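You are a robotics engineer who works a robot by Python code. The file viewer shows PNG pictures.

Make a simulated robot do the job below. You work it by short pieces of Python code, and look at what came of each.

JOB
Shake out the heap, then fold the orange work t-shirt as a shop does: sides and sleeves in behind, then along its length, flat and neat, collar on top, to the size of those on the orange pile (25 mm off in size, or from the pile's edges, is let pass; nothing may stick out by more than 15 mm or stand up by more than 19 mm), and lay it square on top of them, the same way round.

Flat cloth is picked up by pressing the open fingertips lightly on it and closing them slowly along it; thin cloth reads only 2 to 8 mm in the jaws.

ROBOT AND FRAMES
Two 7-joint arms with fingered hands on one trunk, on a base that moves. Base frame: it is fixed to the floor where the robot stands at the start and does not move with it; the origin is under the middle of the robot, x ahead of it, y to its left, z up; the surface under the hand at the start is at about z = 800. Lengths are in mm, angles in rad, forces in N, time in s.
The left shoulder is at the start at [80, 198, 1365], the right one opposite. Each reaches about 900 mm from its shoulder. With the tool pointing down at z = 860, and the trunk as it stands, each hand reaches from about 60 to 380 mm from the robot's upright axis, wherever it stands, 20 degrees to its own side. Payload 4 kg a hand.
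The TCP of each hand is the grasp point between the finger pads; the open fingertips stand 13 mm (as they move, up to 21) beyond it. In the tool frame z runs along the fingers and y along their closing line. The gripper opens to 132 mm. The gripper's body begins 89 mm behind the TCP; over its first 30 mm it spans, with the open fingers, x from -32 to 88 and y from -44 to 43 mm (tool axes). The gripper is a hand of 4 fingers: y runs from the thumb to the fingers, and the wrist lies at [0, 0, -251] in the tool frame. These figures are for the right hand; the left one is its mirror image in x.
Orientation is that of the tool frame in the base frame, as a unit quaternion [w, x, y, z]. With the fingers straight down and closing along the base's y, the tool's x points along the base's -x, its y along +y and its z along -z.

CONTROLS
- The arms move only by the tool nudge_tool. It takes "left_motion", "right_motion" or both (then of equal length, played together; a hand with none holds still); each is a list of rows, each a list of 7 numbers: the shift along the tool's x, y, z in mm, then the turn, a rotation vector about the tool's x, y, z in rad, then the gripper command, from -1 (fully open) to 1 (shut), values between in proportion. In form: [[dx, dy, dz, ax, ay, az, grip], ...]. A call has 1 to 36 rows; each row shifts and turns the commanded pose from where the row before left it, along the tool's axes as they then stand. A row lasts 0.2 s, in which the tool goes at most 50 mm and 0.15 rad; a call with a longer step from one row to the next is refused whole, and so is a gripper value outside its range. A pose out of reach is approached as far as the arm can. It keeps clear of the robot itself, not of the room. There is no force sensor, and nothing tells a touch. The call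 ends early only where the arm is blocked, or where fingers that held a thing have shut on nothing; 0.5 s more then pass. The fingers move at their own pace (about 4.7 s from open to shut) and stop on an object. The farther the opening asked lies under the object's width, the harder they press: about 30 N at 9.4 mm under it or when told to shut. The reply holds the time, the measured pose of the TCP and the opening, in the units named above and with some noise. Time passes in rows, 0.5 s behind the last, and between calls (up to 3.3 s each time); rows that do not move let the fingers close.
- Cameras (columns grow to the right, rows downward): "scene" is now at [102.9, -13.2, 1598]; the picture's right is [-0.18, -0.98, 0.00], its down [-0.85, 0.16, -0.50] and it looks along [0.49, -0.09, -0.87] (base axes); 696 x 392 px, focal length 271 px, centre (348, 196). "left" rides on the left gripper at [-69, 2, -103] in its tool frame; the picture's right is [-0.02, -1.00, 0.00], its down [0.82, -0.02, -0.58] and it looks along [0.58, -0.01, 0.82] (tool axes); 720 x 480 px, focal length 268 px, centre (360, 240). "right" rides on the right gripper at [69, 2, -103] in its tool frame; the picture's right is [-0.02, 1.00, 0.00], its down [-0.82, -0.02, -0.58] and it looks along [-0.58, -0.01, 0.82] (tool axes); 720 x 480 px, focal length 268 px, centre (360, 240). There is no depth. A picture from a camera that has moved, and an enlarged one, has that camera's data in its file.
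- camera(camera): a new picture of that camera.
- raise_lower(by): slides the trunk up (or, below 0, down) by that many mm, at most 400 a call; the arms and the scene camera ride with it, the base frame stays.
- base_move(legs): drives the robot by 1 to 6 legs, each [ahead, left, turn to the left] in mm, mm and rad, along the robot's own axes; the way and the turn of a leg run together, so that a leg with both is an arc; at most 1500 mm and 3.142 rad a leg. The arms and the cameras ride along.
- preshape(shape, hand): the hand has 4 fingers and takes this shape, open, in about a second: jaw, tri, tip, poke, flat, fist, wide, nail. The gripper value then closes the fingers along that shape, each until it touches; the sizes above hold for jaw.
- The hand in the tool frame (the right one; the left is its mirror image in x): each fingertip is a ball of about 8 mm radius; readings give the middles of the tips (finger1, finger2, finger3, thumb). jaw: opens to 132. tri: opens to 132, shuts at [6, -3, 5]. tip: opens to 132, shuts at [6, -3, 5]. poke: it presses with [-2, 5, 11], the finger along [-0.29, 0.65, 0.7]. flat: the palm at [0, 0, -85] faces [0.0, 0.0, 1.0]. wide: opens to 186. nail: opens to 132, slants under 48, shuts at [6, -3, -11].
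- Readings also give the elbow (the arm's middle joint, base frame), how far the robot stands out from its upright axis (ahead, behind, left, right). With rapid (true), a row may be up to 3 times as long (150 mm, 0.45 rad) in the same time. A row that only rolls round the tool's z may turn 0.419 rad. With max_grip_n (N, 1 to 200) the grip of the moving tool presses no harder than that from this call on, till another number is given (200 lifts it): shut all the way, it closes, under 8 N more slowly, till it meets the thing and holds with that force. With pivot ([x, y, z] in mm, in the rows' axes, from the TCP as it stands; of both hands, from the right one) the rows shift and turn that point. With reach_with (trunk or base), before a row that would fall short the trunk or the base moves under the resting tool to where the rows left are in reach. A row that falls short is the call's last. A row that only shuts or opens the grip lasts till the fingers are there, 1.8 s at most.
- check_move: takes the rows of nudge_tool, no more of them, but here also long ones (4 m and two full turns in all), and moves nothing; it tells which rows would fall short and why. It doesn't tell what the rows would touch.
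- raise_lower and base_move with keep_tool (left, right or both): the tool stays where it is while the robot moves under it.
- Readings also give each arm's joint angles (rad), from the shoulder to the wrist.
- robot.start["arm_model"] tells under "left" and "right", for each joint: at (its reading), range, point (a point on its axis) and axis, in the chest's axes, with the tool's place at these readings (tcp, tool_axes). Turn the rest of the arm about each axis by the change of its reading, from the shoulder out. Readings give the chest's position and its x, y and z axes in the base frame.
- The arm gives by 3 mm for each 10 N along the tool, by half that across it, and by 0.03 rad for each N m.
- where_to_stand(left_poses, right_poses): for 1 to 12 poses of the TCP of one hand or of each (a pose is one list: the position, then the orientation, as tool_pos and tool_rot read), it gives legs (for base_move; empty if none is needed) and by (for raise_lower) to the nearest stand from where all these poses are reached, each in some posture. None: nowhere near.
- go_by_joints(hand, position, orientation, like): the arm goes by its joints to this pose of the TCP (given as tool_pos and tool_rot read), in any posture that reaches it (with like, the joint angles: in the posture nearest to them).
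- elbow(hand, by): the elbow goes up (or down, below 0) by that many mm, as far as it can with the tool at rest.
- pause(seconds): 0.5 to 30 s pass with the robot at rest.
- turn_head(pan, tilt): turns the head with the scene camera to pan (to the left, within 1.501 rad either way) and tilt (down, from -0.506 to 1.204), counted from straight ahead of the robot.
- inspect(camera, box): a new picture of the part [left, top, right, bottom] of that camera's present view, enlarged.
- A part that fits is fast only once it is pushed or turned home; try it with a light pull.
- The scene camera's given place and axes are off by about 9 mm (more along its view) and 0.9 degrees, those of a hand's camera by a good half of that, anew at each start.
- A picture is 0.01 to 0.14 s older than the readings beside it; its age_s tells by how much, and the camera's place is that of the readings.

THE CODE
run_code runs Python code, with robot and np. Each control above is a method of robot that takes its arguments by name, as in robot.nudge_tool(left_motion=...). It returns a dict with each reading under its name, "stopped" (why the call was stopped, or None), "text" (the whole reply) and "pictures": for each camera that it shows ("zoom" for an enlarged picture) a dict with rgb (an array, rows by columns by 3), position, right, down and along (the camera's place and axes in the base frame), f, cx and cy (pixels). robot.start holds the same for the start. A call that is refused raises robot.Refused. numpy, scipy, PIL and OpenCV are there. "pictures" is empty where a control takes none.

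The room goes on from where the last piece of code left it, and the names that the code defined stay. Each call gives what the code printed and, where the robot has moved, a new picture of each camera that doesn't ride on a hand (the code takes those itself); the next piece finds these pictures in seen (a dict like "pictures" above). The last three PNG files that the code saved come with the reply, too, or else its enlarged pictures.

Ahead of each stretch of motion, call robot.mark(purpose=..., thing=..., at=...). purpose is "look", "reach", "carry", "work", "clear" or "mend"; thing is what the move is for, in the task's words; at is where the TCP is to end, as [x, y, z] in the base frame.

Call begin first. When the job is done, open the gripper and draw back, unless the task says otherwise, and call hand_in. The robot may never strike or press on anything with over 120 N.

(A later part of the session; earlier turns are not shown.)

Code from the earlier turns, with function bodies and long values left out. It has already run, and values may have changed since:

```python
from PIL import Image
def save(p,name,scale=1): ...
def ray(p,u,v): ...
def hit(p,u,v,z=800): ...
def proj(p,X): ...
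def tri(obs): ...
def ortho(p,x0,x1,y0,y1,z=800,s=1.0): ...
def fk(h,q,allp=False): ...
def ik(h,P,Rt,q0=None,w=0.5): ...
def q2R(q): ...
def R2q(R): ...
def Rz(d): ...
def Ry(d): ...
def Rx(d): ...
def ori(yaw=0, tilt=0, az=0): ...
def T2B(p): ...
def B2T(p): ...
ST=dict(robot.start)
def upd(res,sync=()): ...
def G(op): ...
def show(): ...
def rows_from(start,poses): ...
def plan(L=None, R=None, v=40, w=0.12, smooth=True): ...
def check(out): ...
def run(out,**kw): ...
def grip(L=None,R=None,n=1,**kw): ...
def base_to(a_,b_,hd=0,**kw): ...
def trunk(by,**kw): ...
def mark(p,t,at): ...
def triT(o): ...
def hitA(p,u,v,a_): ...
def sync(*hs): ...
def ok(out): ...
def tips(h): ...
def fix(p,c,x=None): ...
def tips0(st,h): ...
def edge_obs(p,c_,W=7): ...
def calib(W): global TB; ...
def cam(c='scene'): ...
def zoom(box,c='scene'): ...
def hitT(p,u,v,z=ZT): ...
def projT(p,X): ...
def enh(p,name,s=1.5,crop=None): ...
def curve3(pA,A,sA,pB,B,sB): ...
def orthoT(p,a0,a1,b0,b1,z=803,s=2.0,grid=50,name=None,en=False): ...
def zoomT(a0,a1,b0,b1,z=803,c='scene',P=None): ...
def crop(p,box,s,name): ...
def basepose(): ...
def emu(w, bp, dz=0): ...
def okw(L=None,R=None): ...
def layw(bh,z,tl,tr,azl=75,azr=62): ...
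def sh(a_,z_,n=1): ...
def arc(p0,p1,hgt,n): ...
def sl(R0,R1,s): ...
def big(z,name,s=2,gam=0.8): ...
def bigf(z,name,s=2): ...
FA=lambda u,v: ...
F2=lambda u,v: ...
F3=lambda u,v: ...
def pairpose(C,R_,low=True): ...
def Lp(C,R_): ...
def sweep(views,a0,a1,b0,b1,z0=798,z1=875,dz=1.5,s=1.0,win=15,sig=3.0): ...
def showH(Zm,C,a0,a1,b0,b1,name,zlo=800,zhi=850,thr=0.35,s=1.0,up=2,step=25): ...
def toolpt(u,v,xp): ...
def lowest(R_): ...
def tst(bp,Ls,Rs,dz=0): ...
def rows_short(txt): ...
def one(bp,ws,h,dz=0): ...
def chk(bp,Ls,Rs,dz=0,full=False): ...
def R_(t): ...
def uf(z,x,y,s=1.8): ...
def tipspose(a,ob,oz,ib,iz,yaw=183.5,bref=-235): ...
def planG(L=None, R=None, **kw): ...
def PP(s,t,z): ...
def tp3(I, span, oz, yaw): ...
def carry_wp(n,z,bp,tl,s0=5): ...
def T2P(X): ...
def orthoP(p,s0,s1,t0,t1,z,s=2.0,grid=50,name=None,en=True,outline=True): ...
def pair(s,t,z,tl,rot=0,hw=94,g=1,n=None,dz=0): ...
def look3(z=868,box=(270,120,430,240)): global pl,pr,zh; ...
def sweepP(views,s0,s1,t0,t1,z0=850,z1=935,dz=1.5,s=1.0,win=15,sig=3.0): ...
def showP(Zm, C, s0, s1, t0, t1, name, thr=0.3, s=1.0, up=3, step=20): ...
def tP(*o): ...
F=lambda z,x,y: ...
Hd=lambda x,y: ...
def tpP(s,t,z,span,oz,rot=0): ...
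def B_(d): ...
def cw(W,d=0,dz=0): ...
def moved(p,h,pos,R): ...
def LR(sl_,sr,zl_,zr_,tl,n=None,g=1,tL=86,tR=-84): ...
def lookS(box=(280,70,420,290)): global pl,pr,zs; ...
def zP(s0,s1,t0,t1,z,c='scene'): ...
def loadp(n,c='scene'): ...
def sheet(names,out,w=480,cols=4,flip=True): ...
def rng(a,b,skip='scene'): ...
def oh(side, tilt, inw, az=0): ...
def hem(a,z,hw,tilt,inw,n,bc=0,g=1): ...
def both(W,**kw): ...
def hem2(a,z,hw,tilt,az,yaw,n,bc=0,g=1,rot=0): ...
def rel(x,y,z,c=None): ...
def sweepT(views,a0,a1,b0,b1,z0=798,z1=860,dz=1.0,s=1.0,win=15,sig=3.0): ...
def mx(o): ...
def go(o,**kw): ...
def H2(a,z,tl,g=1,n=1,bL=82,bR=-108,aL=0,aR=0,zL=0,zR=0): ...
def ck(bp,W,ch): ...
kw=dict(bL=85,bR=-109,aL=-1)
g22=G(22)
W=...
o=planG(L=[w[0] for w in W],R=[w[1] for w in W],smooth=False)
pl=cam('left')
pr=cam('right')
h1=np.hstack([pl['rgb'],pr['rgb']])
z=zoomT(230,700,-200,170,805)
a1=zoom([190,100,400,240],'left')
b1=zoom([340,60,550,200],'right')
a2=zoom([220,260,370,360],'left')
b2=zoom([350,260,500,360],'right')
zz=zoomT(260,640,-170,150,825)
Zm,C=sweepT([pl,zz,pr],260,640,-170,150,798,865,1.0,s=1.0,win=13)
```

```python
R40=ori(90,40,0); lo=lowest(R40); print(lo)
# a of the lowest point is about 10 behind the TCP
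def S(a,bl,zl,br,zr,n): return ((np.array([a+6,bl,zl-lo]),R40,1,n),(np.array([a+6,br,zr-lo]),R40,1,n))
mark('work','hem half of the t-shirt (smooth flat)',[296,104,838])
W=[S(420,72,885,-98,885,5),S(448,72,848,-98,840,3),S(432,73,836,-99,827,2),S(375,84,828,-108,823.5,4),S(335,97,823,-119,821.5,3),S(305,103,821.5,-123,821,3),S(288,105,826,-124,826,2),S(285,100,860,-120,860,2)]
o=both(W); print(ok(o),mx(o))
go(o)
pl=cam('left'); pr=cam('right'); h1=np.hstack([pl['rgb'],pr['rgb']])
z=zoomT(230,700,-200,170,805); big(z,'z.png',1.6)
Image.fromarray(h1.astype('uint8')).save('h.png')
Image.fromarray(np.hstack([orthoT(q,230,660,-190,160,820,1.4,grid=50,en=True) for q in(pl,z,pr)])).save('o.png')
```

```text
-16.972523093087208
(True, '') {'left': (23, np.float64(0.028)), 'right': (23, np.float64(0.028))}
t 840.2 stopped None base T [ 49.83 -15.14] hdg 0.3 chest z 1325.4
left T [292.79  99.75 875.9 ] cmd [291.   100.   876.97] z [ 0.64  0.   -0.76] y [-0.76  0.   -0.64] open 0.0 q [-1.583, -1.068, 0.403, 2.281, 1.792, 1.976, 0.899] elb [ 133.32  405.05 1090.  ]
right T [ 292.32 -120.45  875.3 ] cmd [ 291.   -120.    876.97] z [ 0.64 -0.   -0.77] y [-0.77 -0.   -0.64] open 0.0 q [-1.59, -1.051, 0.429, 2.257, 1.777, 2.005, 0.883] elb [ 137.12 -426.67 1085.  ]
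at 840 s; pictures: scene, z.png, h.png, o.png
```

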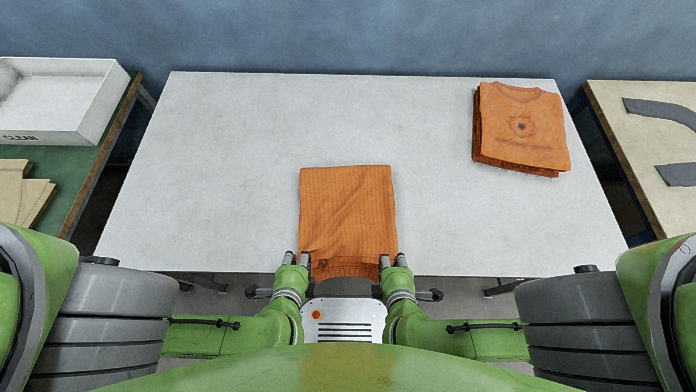

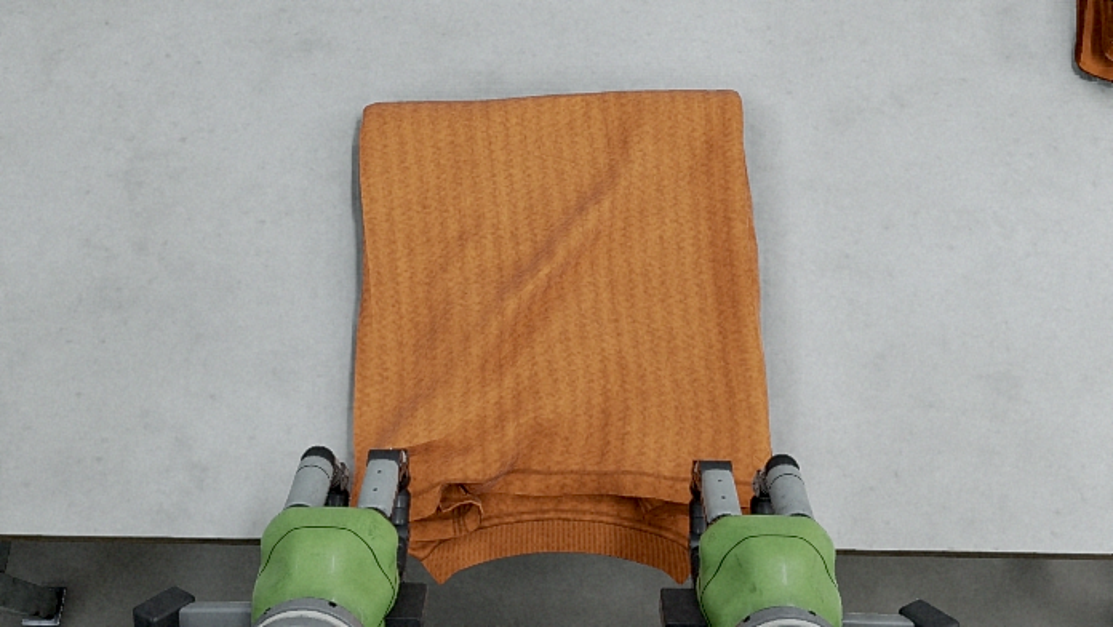

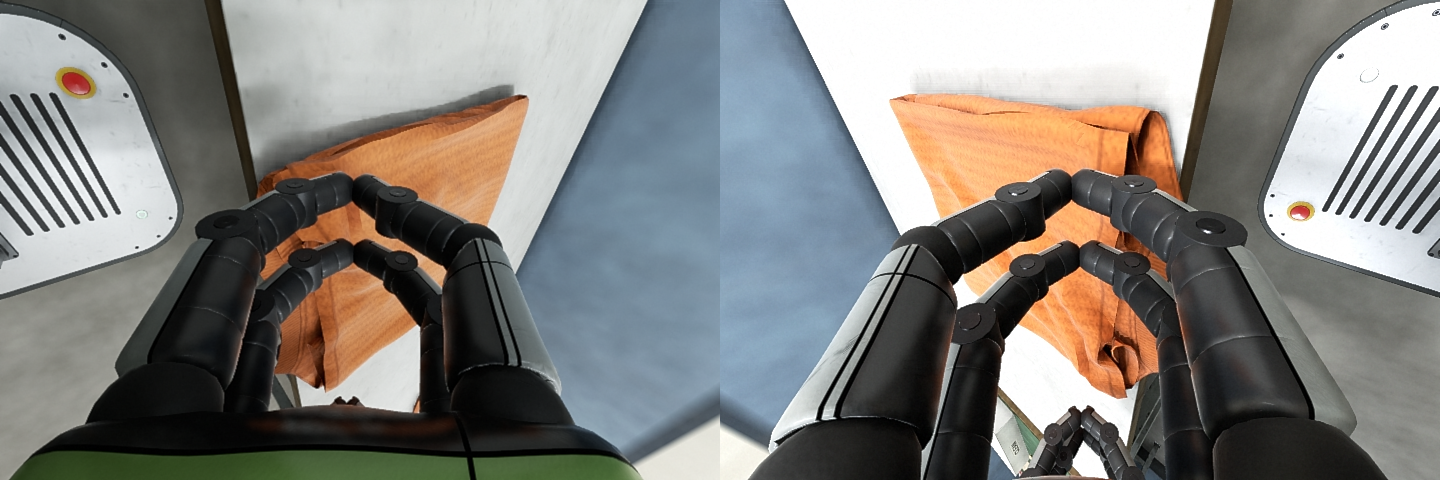

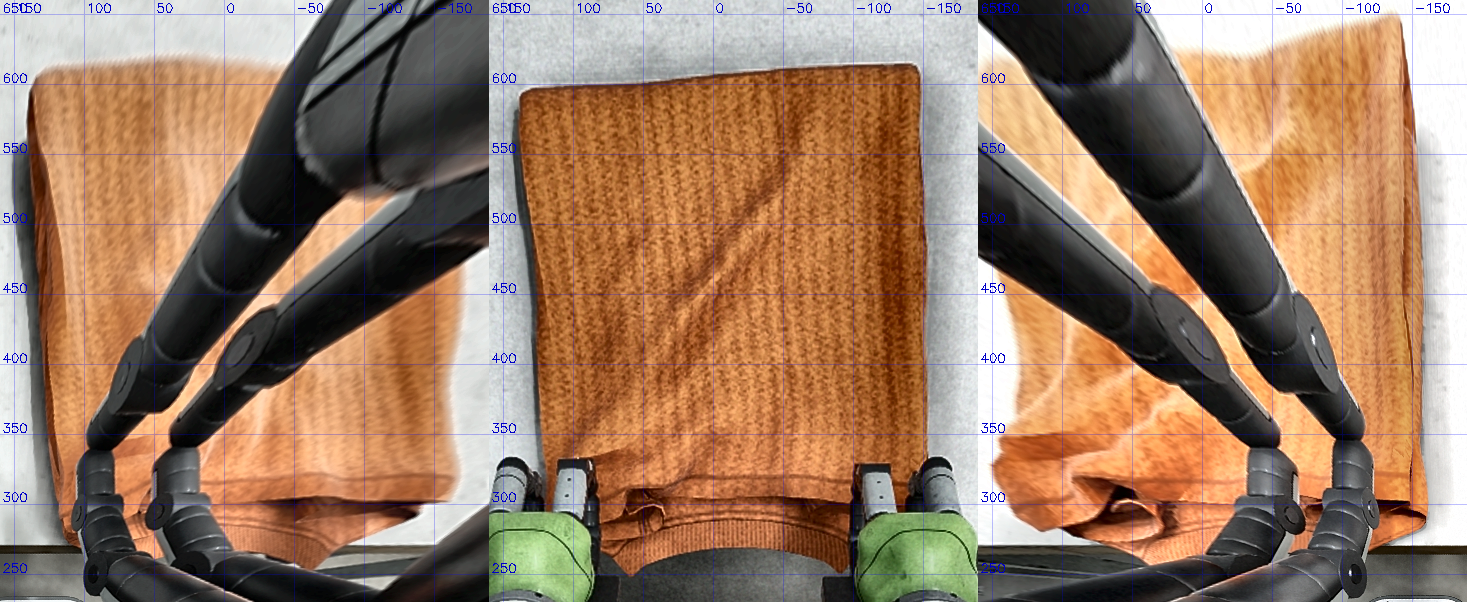

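```python
mark('reach','fold of the t-shirt',[595,90,822])
g=G(44); kw=dict(bL=92,bR=-98)
o=planG(L=[H2(330,915,30,G(14),3,**kw)[0],H2(420,935,14,g,5,**kw)[0]],R=[H2(330,915,30,G(14),3,**kw)[1],H2(420,935,14,g,5,**kw)[1]])
go(o)
pl0=cam('left'); pr0=cam('right')
Image.fromarray(np.hstack([pl0['rgb'],pr0['rgb']]).astype('uint8')).save('h.png')
a1=zoom([100,100,340,330],'left'); b1=zoom([380,90,620,320],'right'); Image.fromarray(np.hstack([a1['rgb'],b1['rgb']]).astype('uint8')).save('z.png')
z=zoomT(230,700,-200,170,805)
Image.fromarray(np.hstack([orthoT(q,230,660,-190,160,820,1.4,grid=50,en=True) for q in(pl0,z,pr0)])).save('o.png')
```

```text
t 842.5 stopped None base T [ 49.83 -15.14] hdg 0.3 chest z 1332.3
left T [421.76  91.94 934.1 ] cmd [420.  92. 935.] z [ 0.25  0.01 -0.97] y [-0.97  0.   -0.25] open 43.0 q [-0.387, -0.709, 0.955, 1.868, 2.121, 2.412, -0.576] elb [ 100.93  195.48 1051.  ]
right T [421.72 -97.79 934.  ] cmd [420. -98. 935.] z [ 0.24  0.   -0.97] y [-0.97  0.   -0.24] open 44.8 q [-0.459, -0.681, 0.962, 1.834, 2.096, 2.433, -0.518] elb [ 111.09 -222.78 1051.  ]
at 842 s; pictures: scene, h.png, z.png, o.png
```

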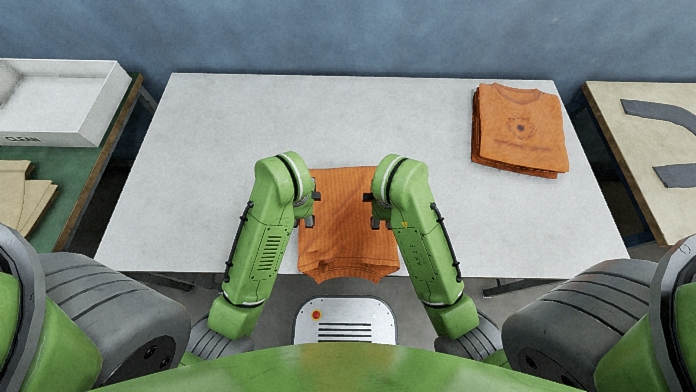

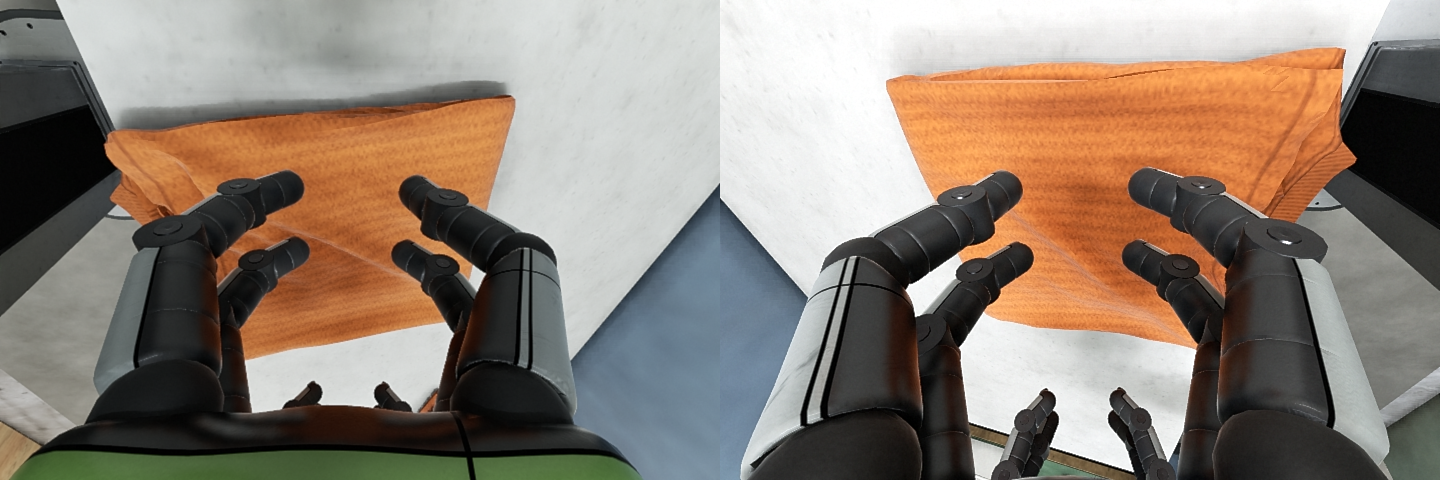

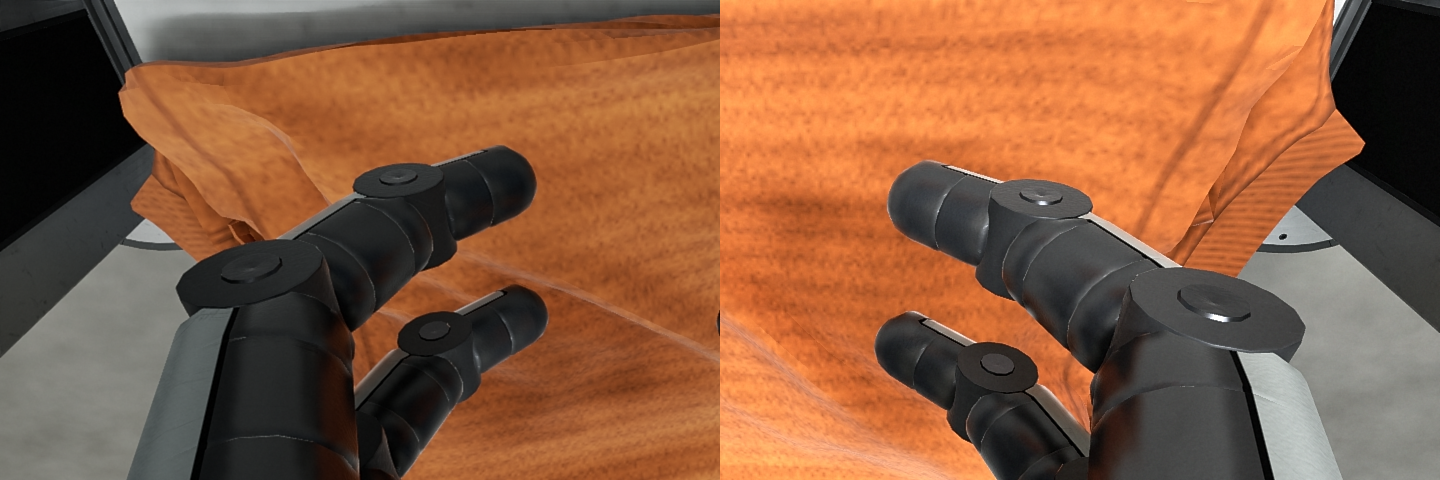

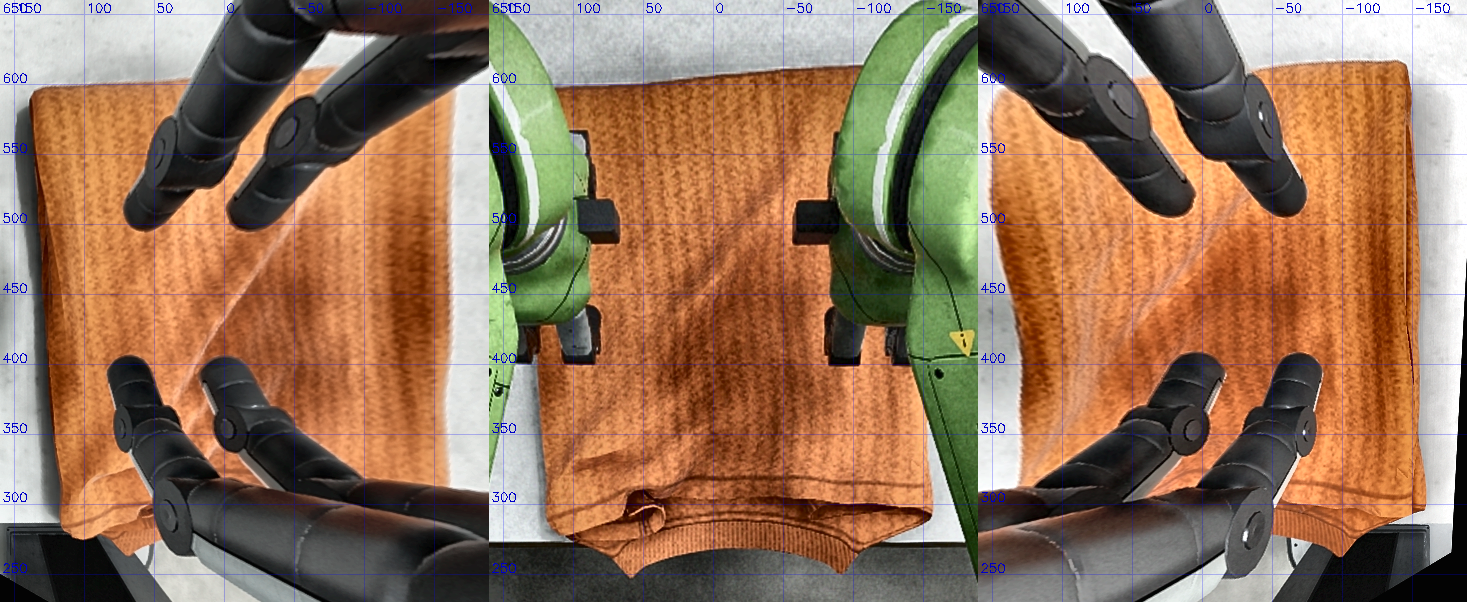

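```python
zn=zoomT(235,380,-175,140,815); big(zn,'z.png',1.7)
kw=dict(bL=93,bR=-98,aL=-6,aR=6)
o=both([H2(520,915,3,g,4,**kw),H2(578,885,-8,g,3,**kw)])
go(o)
pl=cam('left'); pr=cam('right')
Image.fromarray(np.hstack([pl['rgb'],pr['rgb']]).astype('uint8')).save('h.png')
Zl,Cl=sweepT([pl0,pl],280,630,-40,150,798,860,1.0,s=1.0,win=13); Zr,Cr=sweepT([pr0,pr],280,630,-170,20,798,860,1.0,s=1.0,win=13)
showH(Zl,Cl,280,630,-40,150,'a.png',zhi=850,up=3,step=15); showH(Zr,Cr,280,630,-170,20,'b.png',zhi=850,up=3,step=15)
Image.fromarray(np.hstack([np.array(Image.open(n)) for n in('a.png','b.png')])).save('c.png')
Image.open('h.png').save('h.png'); Image.open('z.png').save('z.png')
```

```text
t 844.4 stopped None base T [ 49.93 -15.11] hdg 0.3 chest z 1332.3
left T [573.59  92.69 884.3 ] cmd [572.  93. 885.] z [-0.13 -0.   -0.99] y [-0.99 -0.    0.13] open 43.0 q [-0.192, 0.124, 0.813, 0.878, 2.152, 2.541, -0.82] elb [ 305.65  149.73 1096.  ]
right T [585.71 -97.54 883.7 ] cmd [584. -98. 885.] z [-0.14 -0.   -0.99] y [-0.99  0.    0.14] open 44.8 q [-0.23, 0.211, 0.745, 0.84, 2.185, 2.503, -0.745] elb [ 320.52 -167.25 1101.  ]
at 844 s; pictures: scene, c.png, h.png, z.png
```

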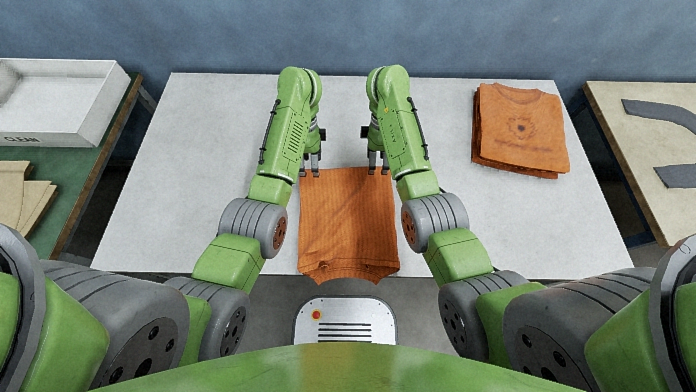

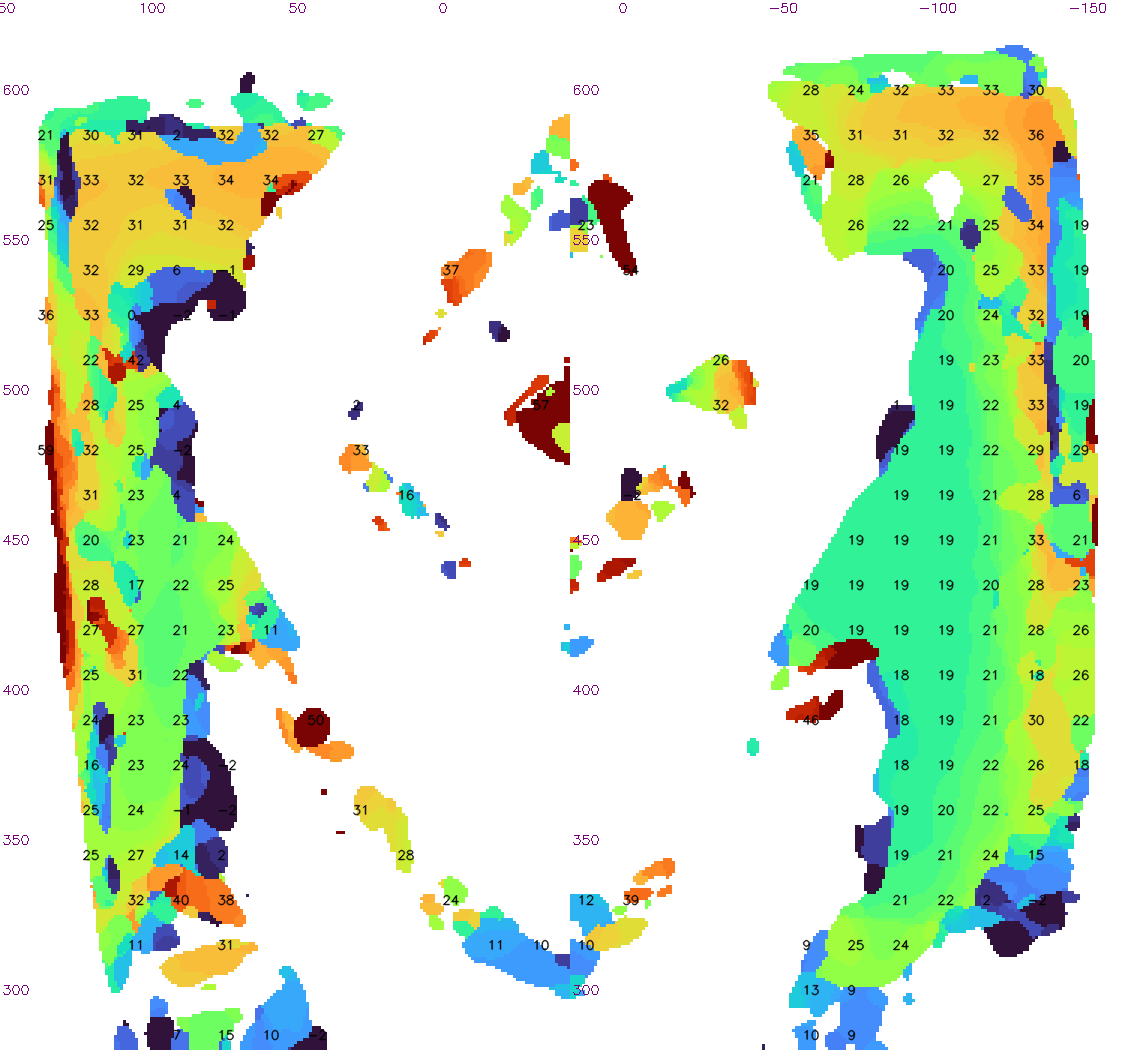

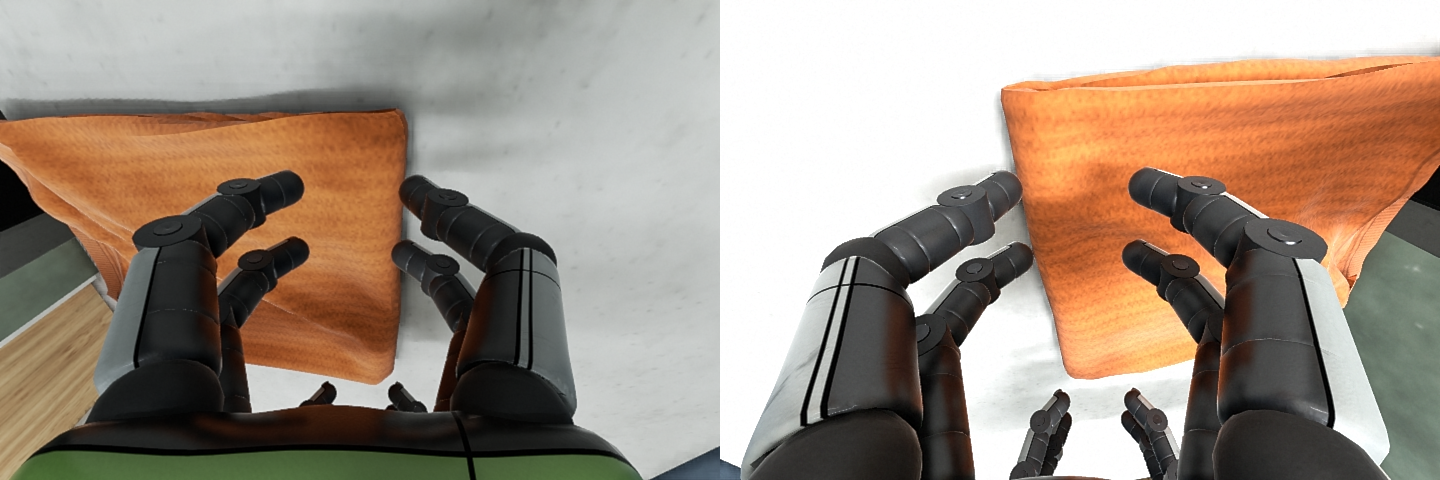

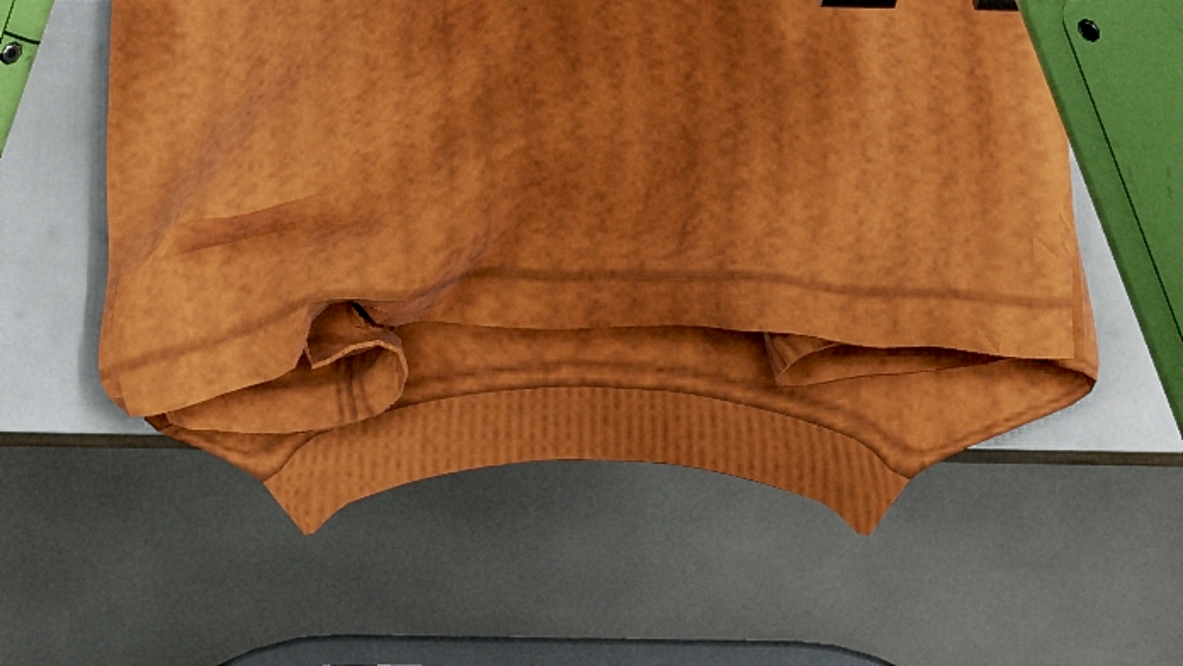

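```python
R0=ori(90,0,0)
def D(aL,bL,aR,bR,z,n,g=1): return ((np.array([aL,bL,z],float),R0,g,n),(np.array([aR,bR,z],float),R0,g,n))
mark('work','length fold of the t-shirt (crease)',[579,110,828.5])
W=[D(579,110,596,-66,858,7),D(579,110,596,-66,828.5,3),D(579,110,596,-66,828.5,3),D(579,108,596,-68,856,2),D(584,60,599,-116,856,3),D(584,58,599,-118,828.5,3),D(584,58,599,-118,828.5,3),D(582,60,597,-116,862,2),D(550,78,565,-112,905,3)]
o=both(W,smooth=False); print(ok(o),mx(o)); go(o)
pl=cam('left'); pr=cam('right')
Image.fromarray(np.hstack([pl['rgb'],pr['rgb']]).astype('uint8')).save('h.png')
def TH2(aL,aR,z,tl,span,n=1,bL=80,bR=-124):
    # thumbs' middle at (a,b,z); tool tilted outward by tl; span between the tip middles
    R_=ori(90,tl,0); f=lambda a,b:(np.array([a,b,z],float)+R_[:,1]*span/2-5*R_[:,2],R_,G(span-14.7) if span>17 else 1,n)
    return f(aL,bL),f(aR,bR)
PK=[TH2(420,430,930,15,60),TH2(300,310,900,40,96),TH2(275,286,852,45,96),TH2(318,329,850,45,96),TH2(318,329,822.5,45,96),TH2(281,281,822.5,52,60),TH2(281,281,823,55,30),H2(300,900,45,bL=80,bR=-124),H2(400,1010,30,bL=80,bR=-124),H2(520,1110,15,bL=80,bR=-124),H2(560,1180,15,bL=80,bR=-124)]
for ba in(50,0,-40,-80):
    print(ba,chk((ba,-15,0),[w[0] for w in PK],[w[1] for w in PK]))
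print({k:v for k,v in ST.items() if 'tip' in k or 'finger' in k})
```

```text
(True, '') {'left': (19, np.float64(0.02)), 'right': (18, np.float64(0.02))}
t 850.7 stopped None base T [ 49.83 -15.14] hdg 0.3 chest z 1332.3
left T [552.02  77.16 904.8 ] cmd [550.  78. 905.] z [ 0. -0. -1.] y [-1. -0. -0.] open 0.0 q [-0.251, -0.08, 0.906, 1.126, 2.129, 2.534, -0.763] elb [ 262.   150.3 1078. ]
right T [ 566.7  -111.32  904.6 ] cmd [ 565. -112.  905.] z [ 0.  0. -1.] y [-1. -0. -0.] open 0.0 q [-0.227, -0.024, 0.869, 1.094, 2.143, 2.517, -0.77] elb [ 274.85 -179.05 1080.  ]
50 L[3, 6, 7, 8, 10, 11|joint 1|57,0.09] R[3, 6, 7, 8, 10, 11|joint 1|47,0.07] 
0 R[11|joint 3, 6|31,0.00] 
-40 ok
-80 ok
{'left_fingertips': [[-18.1, 6.7, 5.2], [18.6, 6.3, 5.0], [17.4, -5.8, 4.6], [-18.4, -5.7, 5.2]], 'right_fingertips': [[18.0, 6.9, 6.4], [-18.0, 6.2, 6.0], [-18.3, -6.4, 5.8], [17.6, -4.6, 5.9]]}
at 851 s; pictures: scene, h.png
```

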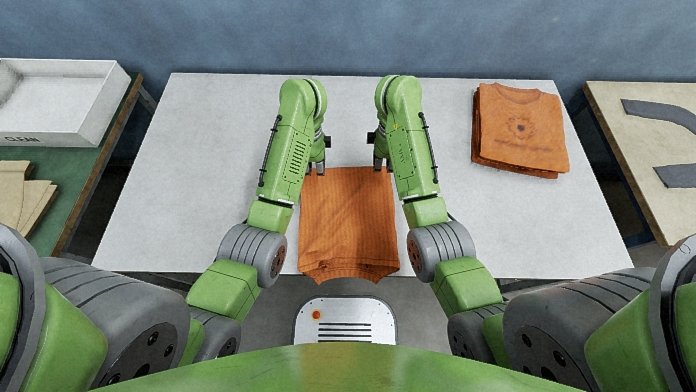

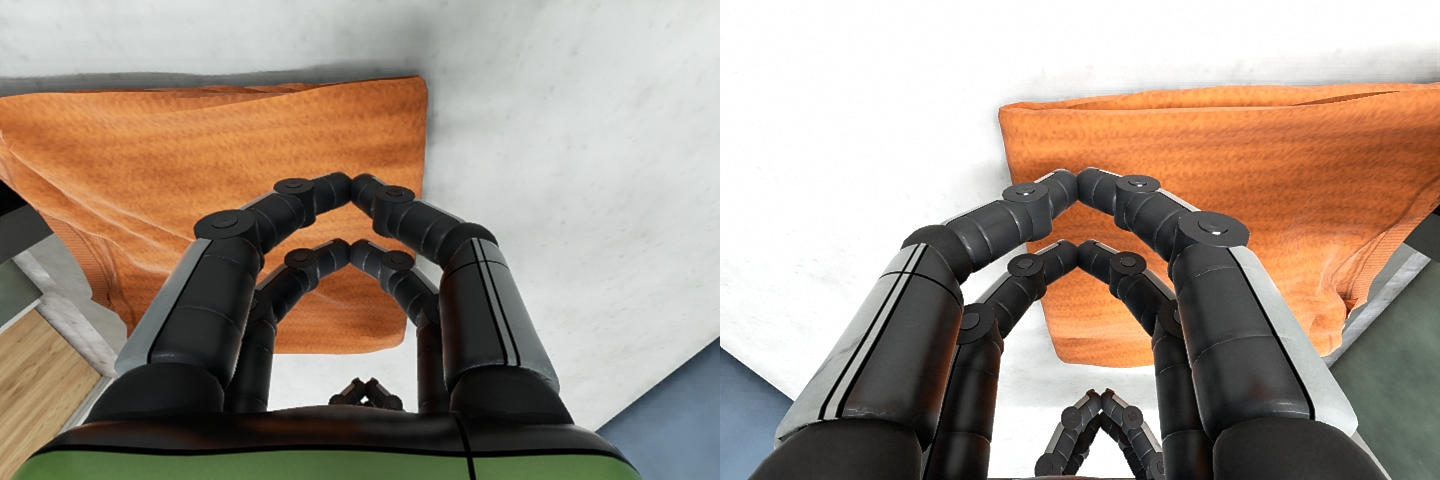

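```python
def LP(s,z,tl,n=1,g=1,t0=0,hw=102,rot=0):
    return pair(s,t0,z,tl,rot=rot,hw=hw,g=g,n=n)
for bs in(-378,-420,-480):
  bp=np.r_[PP(bs,0,0)[:2],-11]
  for ch in(1332,1380,1430):
    for tl0 in(0,15,30):
        W=[LP(120,1050,20),LP(10,1185,tl0),LP(10,1150,tl0),LP(100,1085,tl0/2),LP(170,1020,-5),LP(225,955,-12),LP(260,910,-12),LP(330,900,10)]
        print(bs,ch,tl0,chk(bp,[w[0] for w in W],[w[1] for w in W],dz=ch-1332)[:110])
```

```text
-378 1332 0 L[2, 3, 4, 5|joint 3, 6|127,0.26] R[2, 3, 4, 5|joint 3, 6|127,0.26] 
-378 1332 15 L[2, 3, 4|joint 3, 6|110,0.05] R[2, 3, 4|joint 3, 6|110,0.05] 
-378 1332 30 L[2|joint 3, 6|64,0.05] R[2|joint 3, 6|64,0.05] 
-378 1380 0 L[2, 3, 4, 7|joint 3, 6|97,0.19] R[2, 3, 4, 7|joint 3, 6|96,0.19] 
-378 1380 15 L[2, 3, 4, 7|joint 3, 6|66,0.04] R[2, 3, 4, 7|joint 3, 6|66,0.04] 
-378 1380 30 L[7|the arm is stretched|11,0.00] R[7|the arm is stretched|11,0.00] 
-378 1430 0 L[2, 3, 4, 7, 8|joint 3, 6|64,0.12] R[2, 3, 4, 7, 8|joint 3, 6|64,0.12] 
-378 1430 15 L[2, 7, 8|joint 3, 6|19,0.02] R[2, 7, 8|joint 3, 6|19,0.02] 
-378 1430 30 L[7, 8|the arm is stretched|32,0.00] R[7, 8|the arm is stretched|33,0.00] 
-420 1332 0 L[2, 3, 4, 7, 8|joint 3, 6|112,0.23] R[2, 3, 4, 7, 8|joint 3, 6|112,0.23] 
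-420 1332 15 L[2, 3, 4, 7, 8|joint 3, 6|93,0.04] R[2, 3, 4, 7, 8|joint 3, 6|93,0.04] 
-420 1332 30 L[2, 7, 8|joint 3, 6|44,0.04] R[2, 7, 8|joint 3, 6|43,0.04] 
-420 1380 0 L[2, 3, 4, 7, 8|joint 3, 6|84,0.17] R[2, 3, 4, 7, 8|joint 3, 6|84,0.17] 
-420 1380 15 L[2, 3, 4, 7, 8|joint 3, 6|54,0.02] R[2, 3, 4, 7, 8|joint 3, 6|54,0.02] 
-420 1380 30 L[7, 8|the arm is stretched|58,0.00] R[7, 8|the arm is stretched|59,0.00] 
-420 1430 0 L[2, 3, 4, 6, 7, 8|joint 3, 6|53,0.10] R[2, 3, 4, 6, 7, 8|joint 3, 6|53,0.10] 
-420 1430 15 L[2, 6, 7, 8|joint 3, 6|11,0.00] R[2, 6, 7, 8|joint 3, 6|10,0.00] 
-420 1430 30 L[6, 7, 8|the arm is stretched|15,0.02] R[6, 7, 8|the arm is stretched|15,0.02] 
-480 1332 0 L[2, 3, 4, 6, 7, 8|joint 3, 6|79,0.16] R[2, 3, 4, 6, 7, 8|joint 3, 6|79,0.16] 
-480 1332 15 L[2, 3, 4, 6, 7, 8|joint 3, 6|60,0.04] R[2, 3, 4, 6, 7, 8|joint 3, 6|60,0.04] 
-480 1332 30 L[2, 6, 7, 8|joint 3, 6|5,0.00] R[6, 7, 8|the arm is stretched|43,0.07] 
-480 1380 0 L[2, 3, 4, 6, 7, 8|joint 3, 6|54,0.10] R[2, 3, 4, 6, 7, 8|joint 3, 6|54,0.10] 
-480 1380 15 L[2, 6, 7, 8|joint 3, 6|27,0.02] R[2, 6, 7, 8|joint 3, 6|27,0.02] 
-480 1380 30 L[6, 7, 8|the arm is stretched|51,0.09] R[6, 7, 8|the arm is stretched|52,0.09] 
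-480 1430 0 L[2, 3, 6, 7, 8|joint 3, 6|26,0.05] R[2, 3, 6, 7, 8|joint 3, 6|26,0.05] 
-480 1430 15 L[6, 7, 8|the arm is stretched|62,0.10] R[6, 7, 8|the arm is stretched|62,0.10] 
-480 1430 30 L[6, 7, 8|the arm is stretched|62,0.10] R[6, 7, 8|the arm is stretched|62,0.10]
at 851 s; pictures: scene
```

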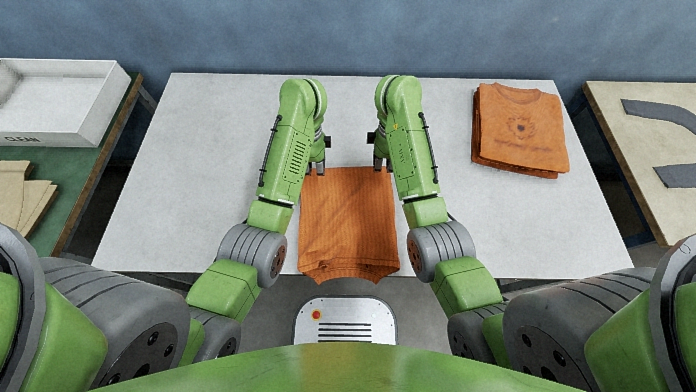

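```python
mark('reach','open end of the folded t-shirt (shoulders and hem)',[268,80,807])
base_to(-35,-20,0); show()
pl0=cam('left'); pr0=cam('right')
W=[TH2(400,408,935,20,50,5),TH2(300,310,915,40,90,6),TH2(270,280,880,45,96,3)]
o=planG(L=[w[0] for w in W],R=[w[1] for w in W]); print(ok(o),mx(o)); go(o)
pl=cam('left'); pr=cam('right')
Image.fromarray(np.hstack([pl['rgb'],pr['rgb']]).astype('uint8')).save('h.png')
z=zoomT(230,660,-200,170,805); big(z,'z.png',1.6)
Image.fromarray(np.hstack([orthoT(q,220,420,-190,160,812,2,grid=25,en=True) for q in(pl,pr)])).save('o.png')
print({k:v for k,v in ST.items() if 'tip' in k or 'finger' in k})
```

```text
t 852.6 stopped None base T [-33.13 -17.04] hdg -0.0 chest z 1332.3
left T [466.04  70.29 904.9 ] cmd [466.04  70.29 904.9 ] z [ 0.  0. -1.] y [-1.  0. -0.] open 1.0 q [-0.25, -0.075, 0.902, 1.119, 2.131, 2.534, -0.763] elb [ 178.38  144.25 1078.  ]
right T [ 479.87 -118.81  904.7 ] cmd [ 479.87 -118.81  904.7 ] z [ 0.  0. -1.] y [-1.  0. -0.] open 0.0 q [-0.225, -0.019, 0.866, 1.089, 2.145, 2.515, -0.77] elb [ 188.92 -184.85 1080.  ]
(True, '') {'left': (20, np.float64(0.069)), 'right': (20, np.float64(0.069))}
t 856.1 stopped None base T [-32.59 -17.06] hdg -0.0 chest z 1332.3
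left T [233.8  80.3 849.6] cmd [232.52  80.   849.59] z [ 0.71 -0.   -0.71] y [-0.71 -0.   -0.71] open 80.8 q [-1.478, -0.922, 0.274, 2.18, 1.803, 1.782, 0.981] elb [  28.67  383.14 1075.  ]
right T [ 243.49 -124.14  849.9 ] cmd [ 242.52 -124.    849.59] z [ 0.7   0.   -0.71] y [-0.71  0.   -0.7 ] open 80.8 q [-1.363, -0.922, 0.26, 2.194, 1.861, 1.674, 0.946] elb [   3.89 -421.52 1076.  ]
{'left_fingertips': [[-17.9, 48.4, 6.5], [18.6, 47.8, 5.9], [17.0, -47.9, 5.4], [-18.1, -48.3, 5.7]], 'right_fingertips': [[17.2, 48.6, 4.6], [-17.9, 48.4, 5.2], [-17.8, -48.0, 4.9], [18.3, -47.7, 4.8]]}
at 856 s; pictures: scene, h.png, z.png, o.png
```

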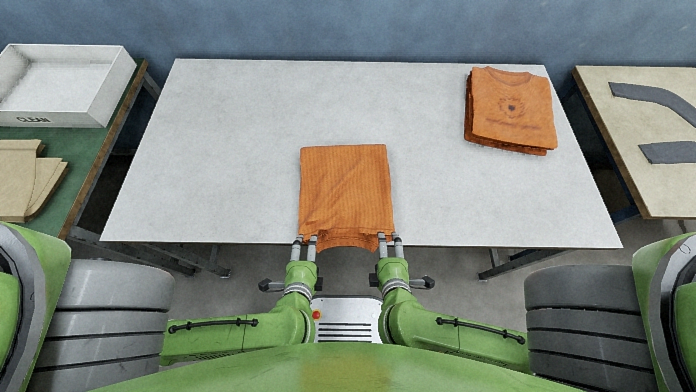

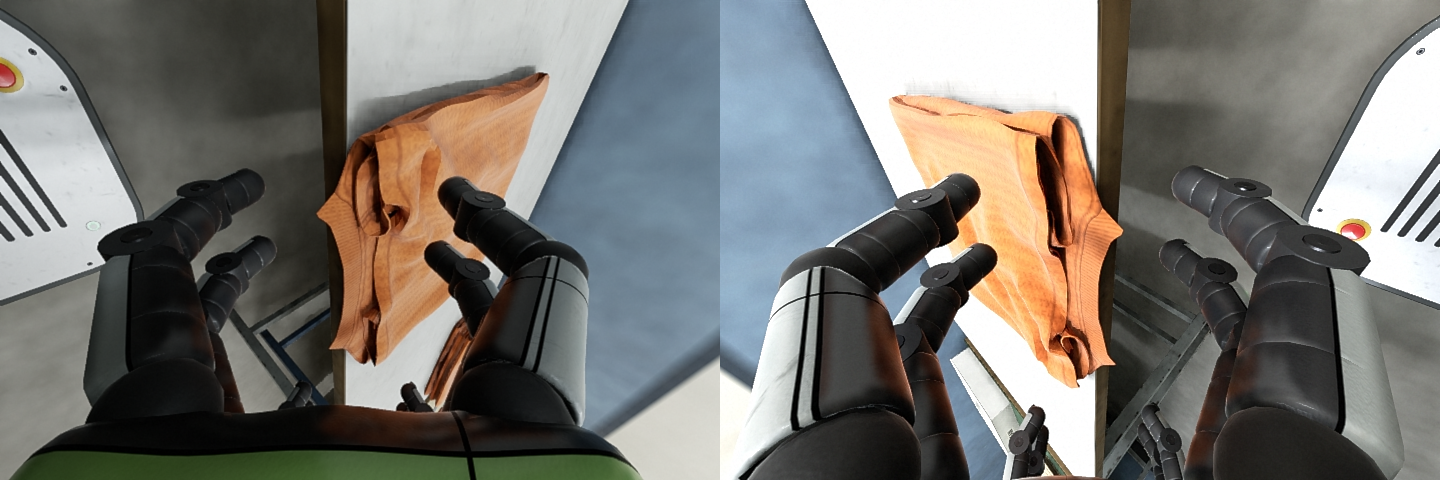

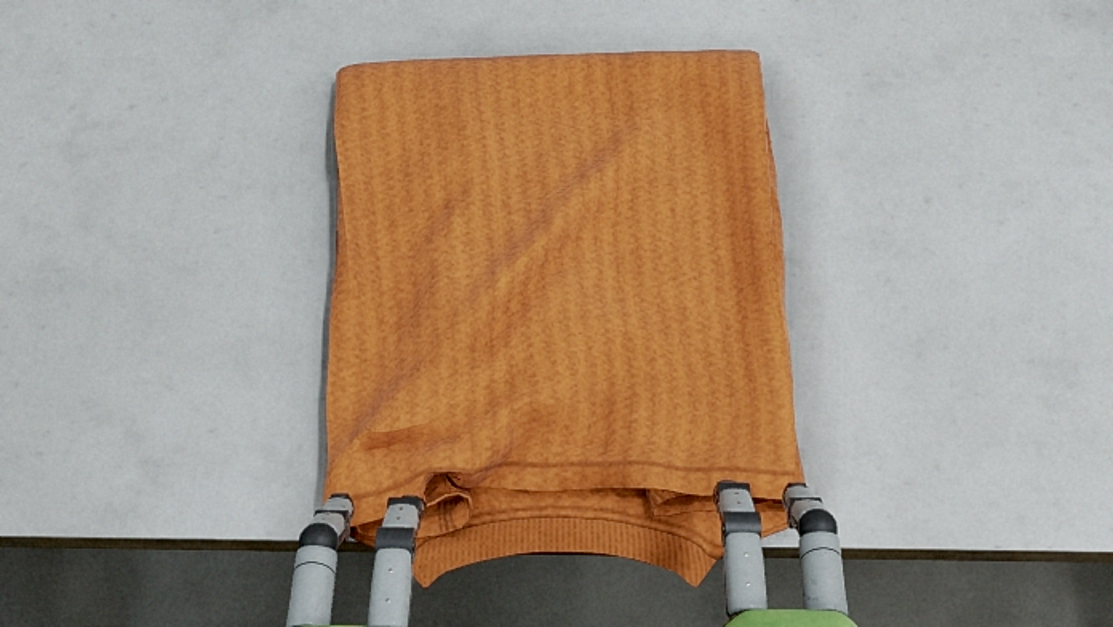

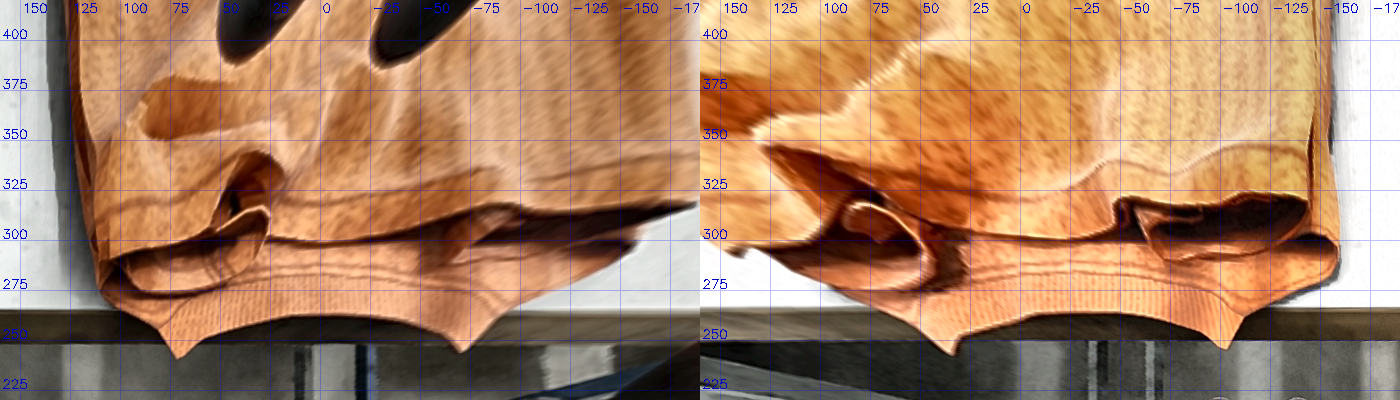

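```python
print('edge',hitT(pl,347.5,60,801.5),hitT(pl,346,385,801.5),hitT(pr,1098-720,60,801.5),hitT(pr,1095-720,420,801.5))
a1=zoom([290,105,500,245],'left'); b1=zoom([240,105,450,245],'right'); a2=zoom([300,290,420,370],'left'); b2=zoom([300,315,420,395],'right')
Image.fromarray(np.vstack([np.hstack([a1['rgb'],b1['rgb']]),np.hstack([a2['rgb'],b2['rgb']])]).astype('uint8')).save('h.png')
print('tips',triT([(pl,318,214),(pr,1114-720,363)]),triT([(pl,330,348),(pr,1122-720,231)]))
```

```text
edge [275.91 148.81 801.5 ] [ 275.99 -195.11  801.5 ] [ 275.27 -184.2   801.5 ] [275.15 226.32 801.5 ]
tips (array([252.6 ,  61.15, 798.81]), array([0.7, 0.7])) (array([254.16, -93.04, 800.9 ]), array([0.1, 0.1]))
at 856 s; pictures: h.png
```

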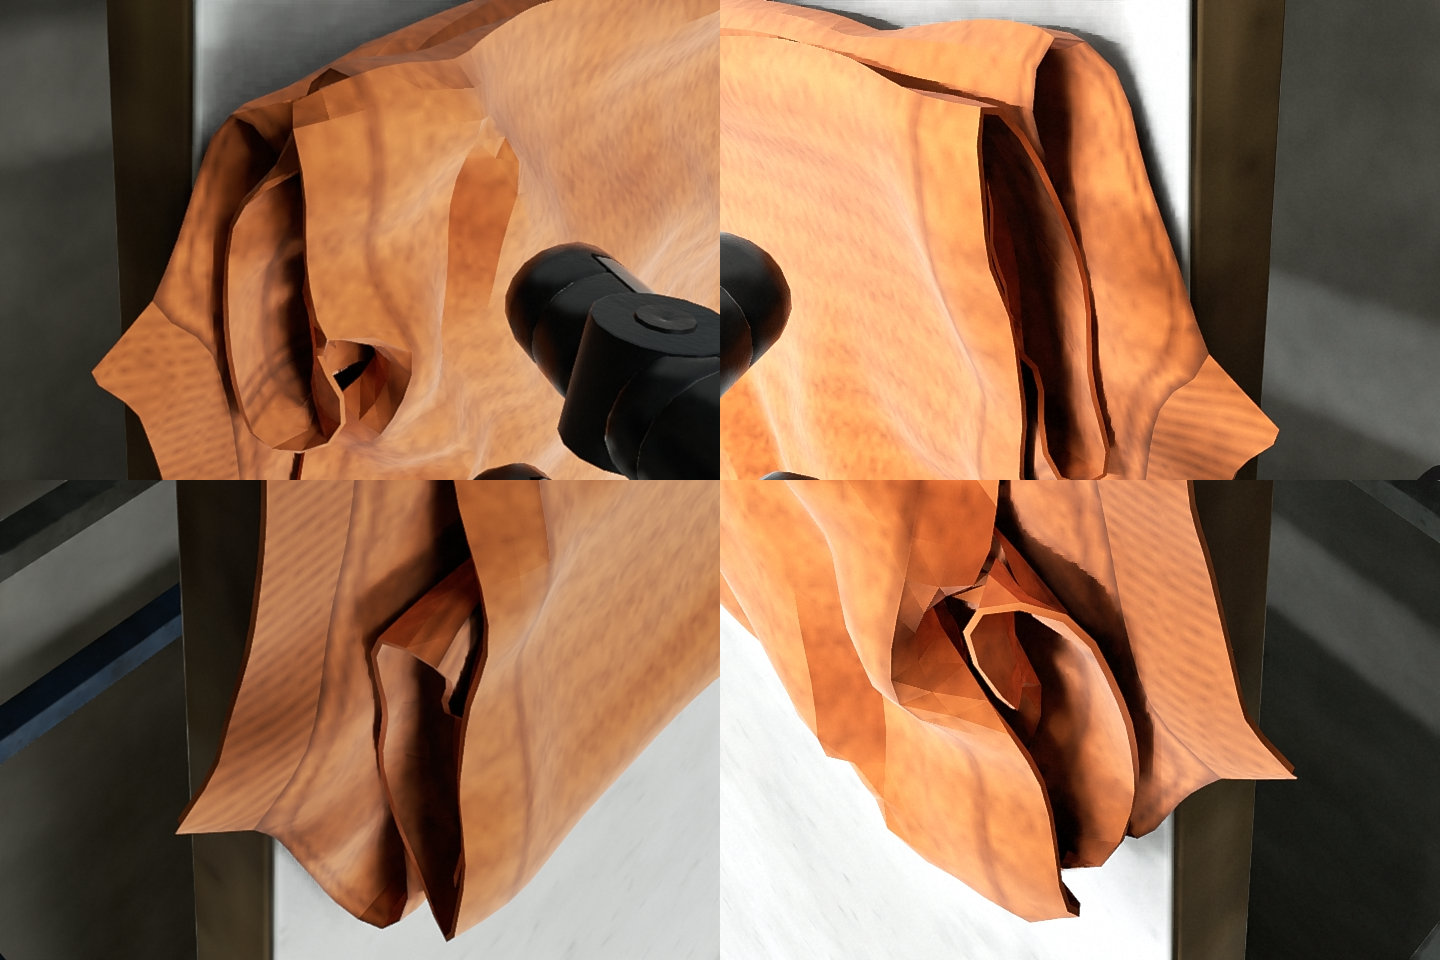

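```python
W=[TH2(283,293,853,45,96,2),TH2(317,328,851,45,96,3),TH2(318,329,830,45,96,2),TH2(318,329,822.5,45,96,2)]
o=planG(L=[w[0] for w in W],R=[w[1] for w in W],smooth=False); go(o)
pl=cam('left'); pr=cam('right'); h1=np.hstack([pl['rgb'],pr['rgb']])
mark('work','folded t-shirt (draw to the table edge)',[262,80,803])
W=[TH2(281,283,822.5,50,72,7)]
o=planG(L=[w[0] for w in W],R=[w[1] for w in W],smooth=False); go(o)
pl=cam('left'); pr=cam('right')
Image.fromarray(np.vstack([h1,np.hstack([pl['rgb'],pr['rgb']])]).astype('uint8')).save('h.png')
z=zoomT(190,660,-200,170,805); orthoT(z,190,640,-190,160,815,2,grid=25,en=True,name='o.png')
```

```text
t 858.3 stopped None base T [-32.59 -17.06] hdg -0.0 chest z 1332.3
left T [281.44  79.55 792.1 ] cmd [280.52  80.   792.09] z [ 0.71 -0.   -0.71] y [-0.71 -0.   -0.71] open 80.8 q [-1.044, -0.784, 0.19, 2.005, 2.026, 1.281, 0.942] elb [ -43.63  335.5  1054.  ]
right T [ 292.41 -124.34  792.5 ] cmd [ 291.52 -124.    792.09] z [ 0.7  -0.   -0.71] y [-0.71  0.   -0.7 ] open 80.8 q [-0.935, -0.775, 0.188, 2.007, 2.087, 1.203, 0.869] elb [ -60.31 -362.46 1053.1 ]
t 860.3 stopped None base T [-32.72 -17.  ] hdg -0.0 chest z 1332.3
left T [255.03  79.91 797.6 ] cmd [254.03  80.   798.14] z [ 0.77 -0.   -0.64] y [-0.64 -0.   -0.77] open 50.0 q [-1.419, -0.808, 0.171, 1.993, 1.782, 1.567, 1.18] elb [  18.16  367.79 1060.  ]
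right T [ 257.09 -124.55  798.5 ] cmd [ 256.03 -124.    798.14] z [ 0.77  0.   -0.64] y [-0.64  0.   -0.77] open 50.4 q [-1.382, -0.815, 0.161, 2.007, 1.796, 1.527, 1.173] elb [  10.34 -409.72 1062.  ]
at 861 s; pictures: scene, h.png, o.png
```

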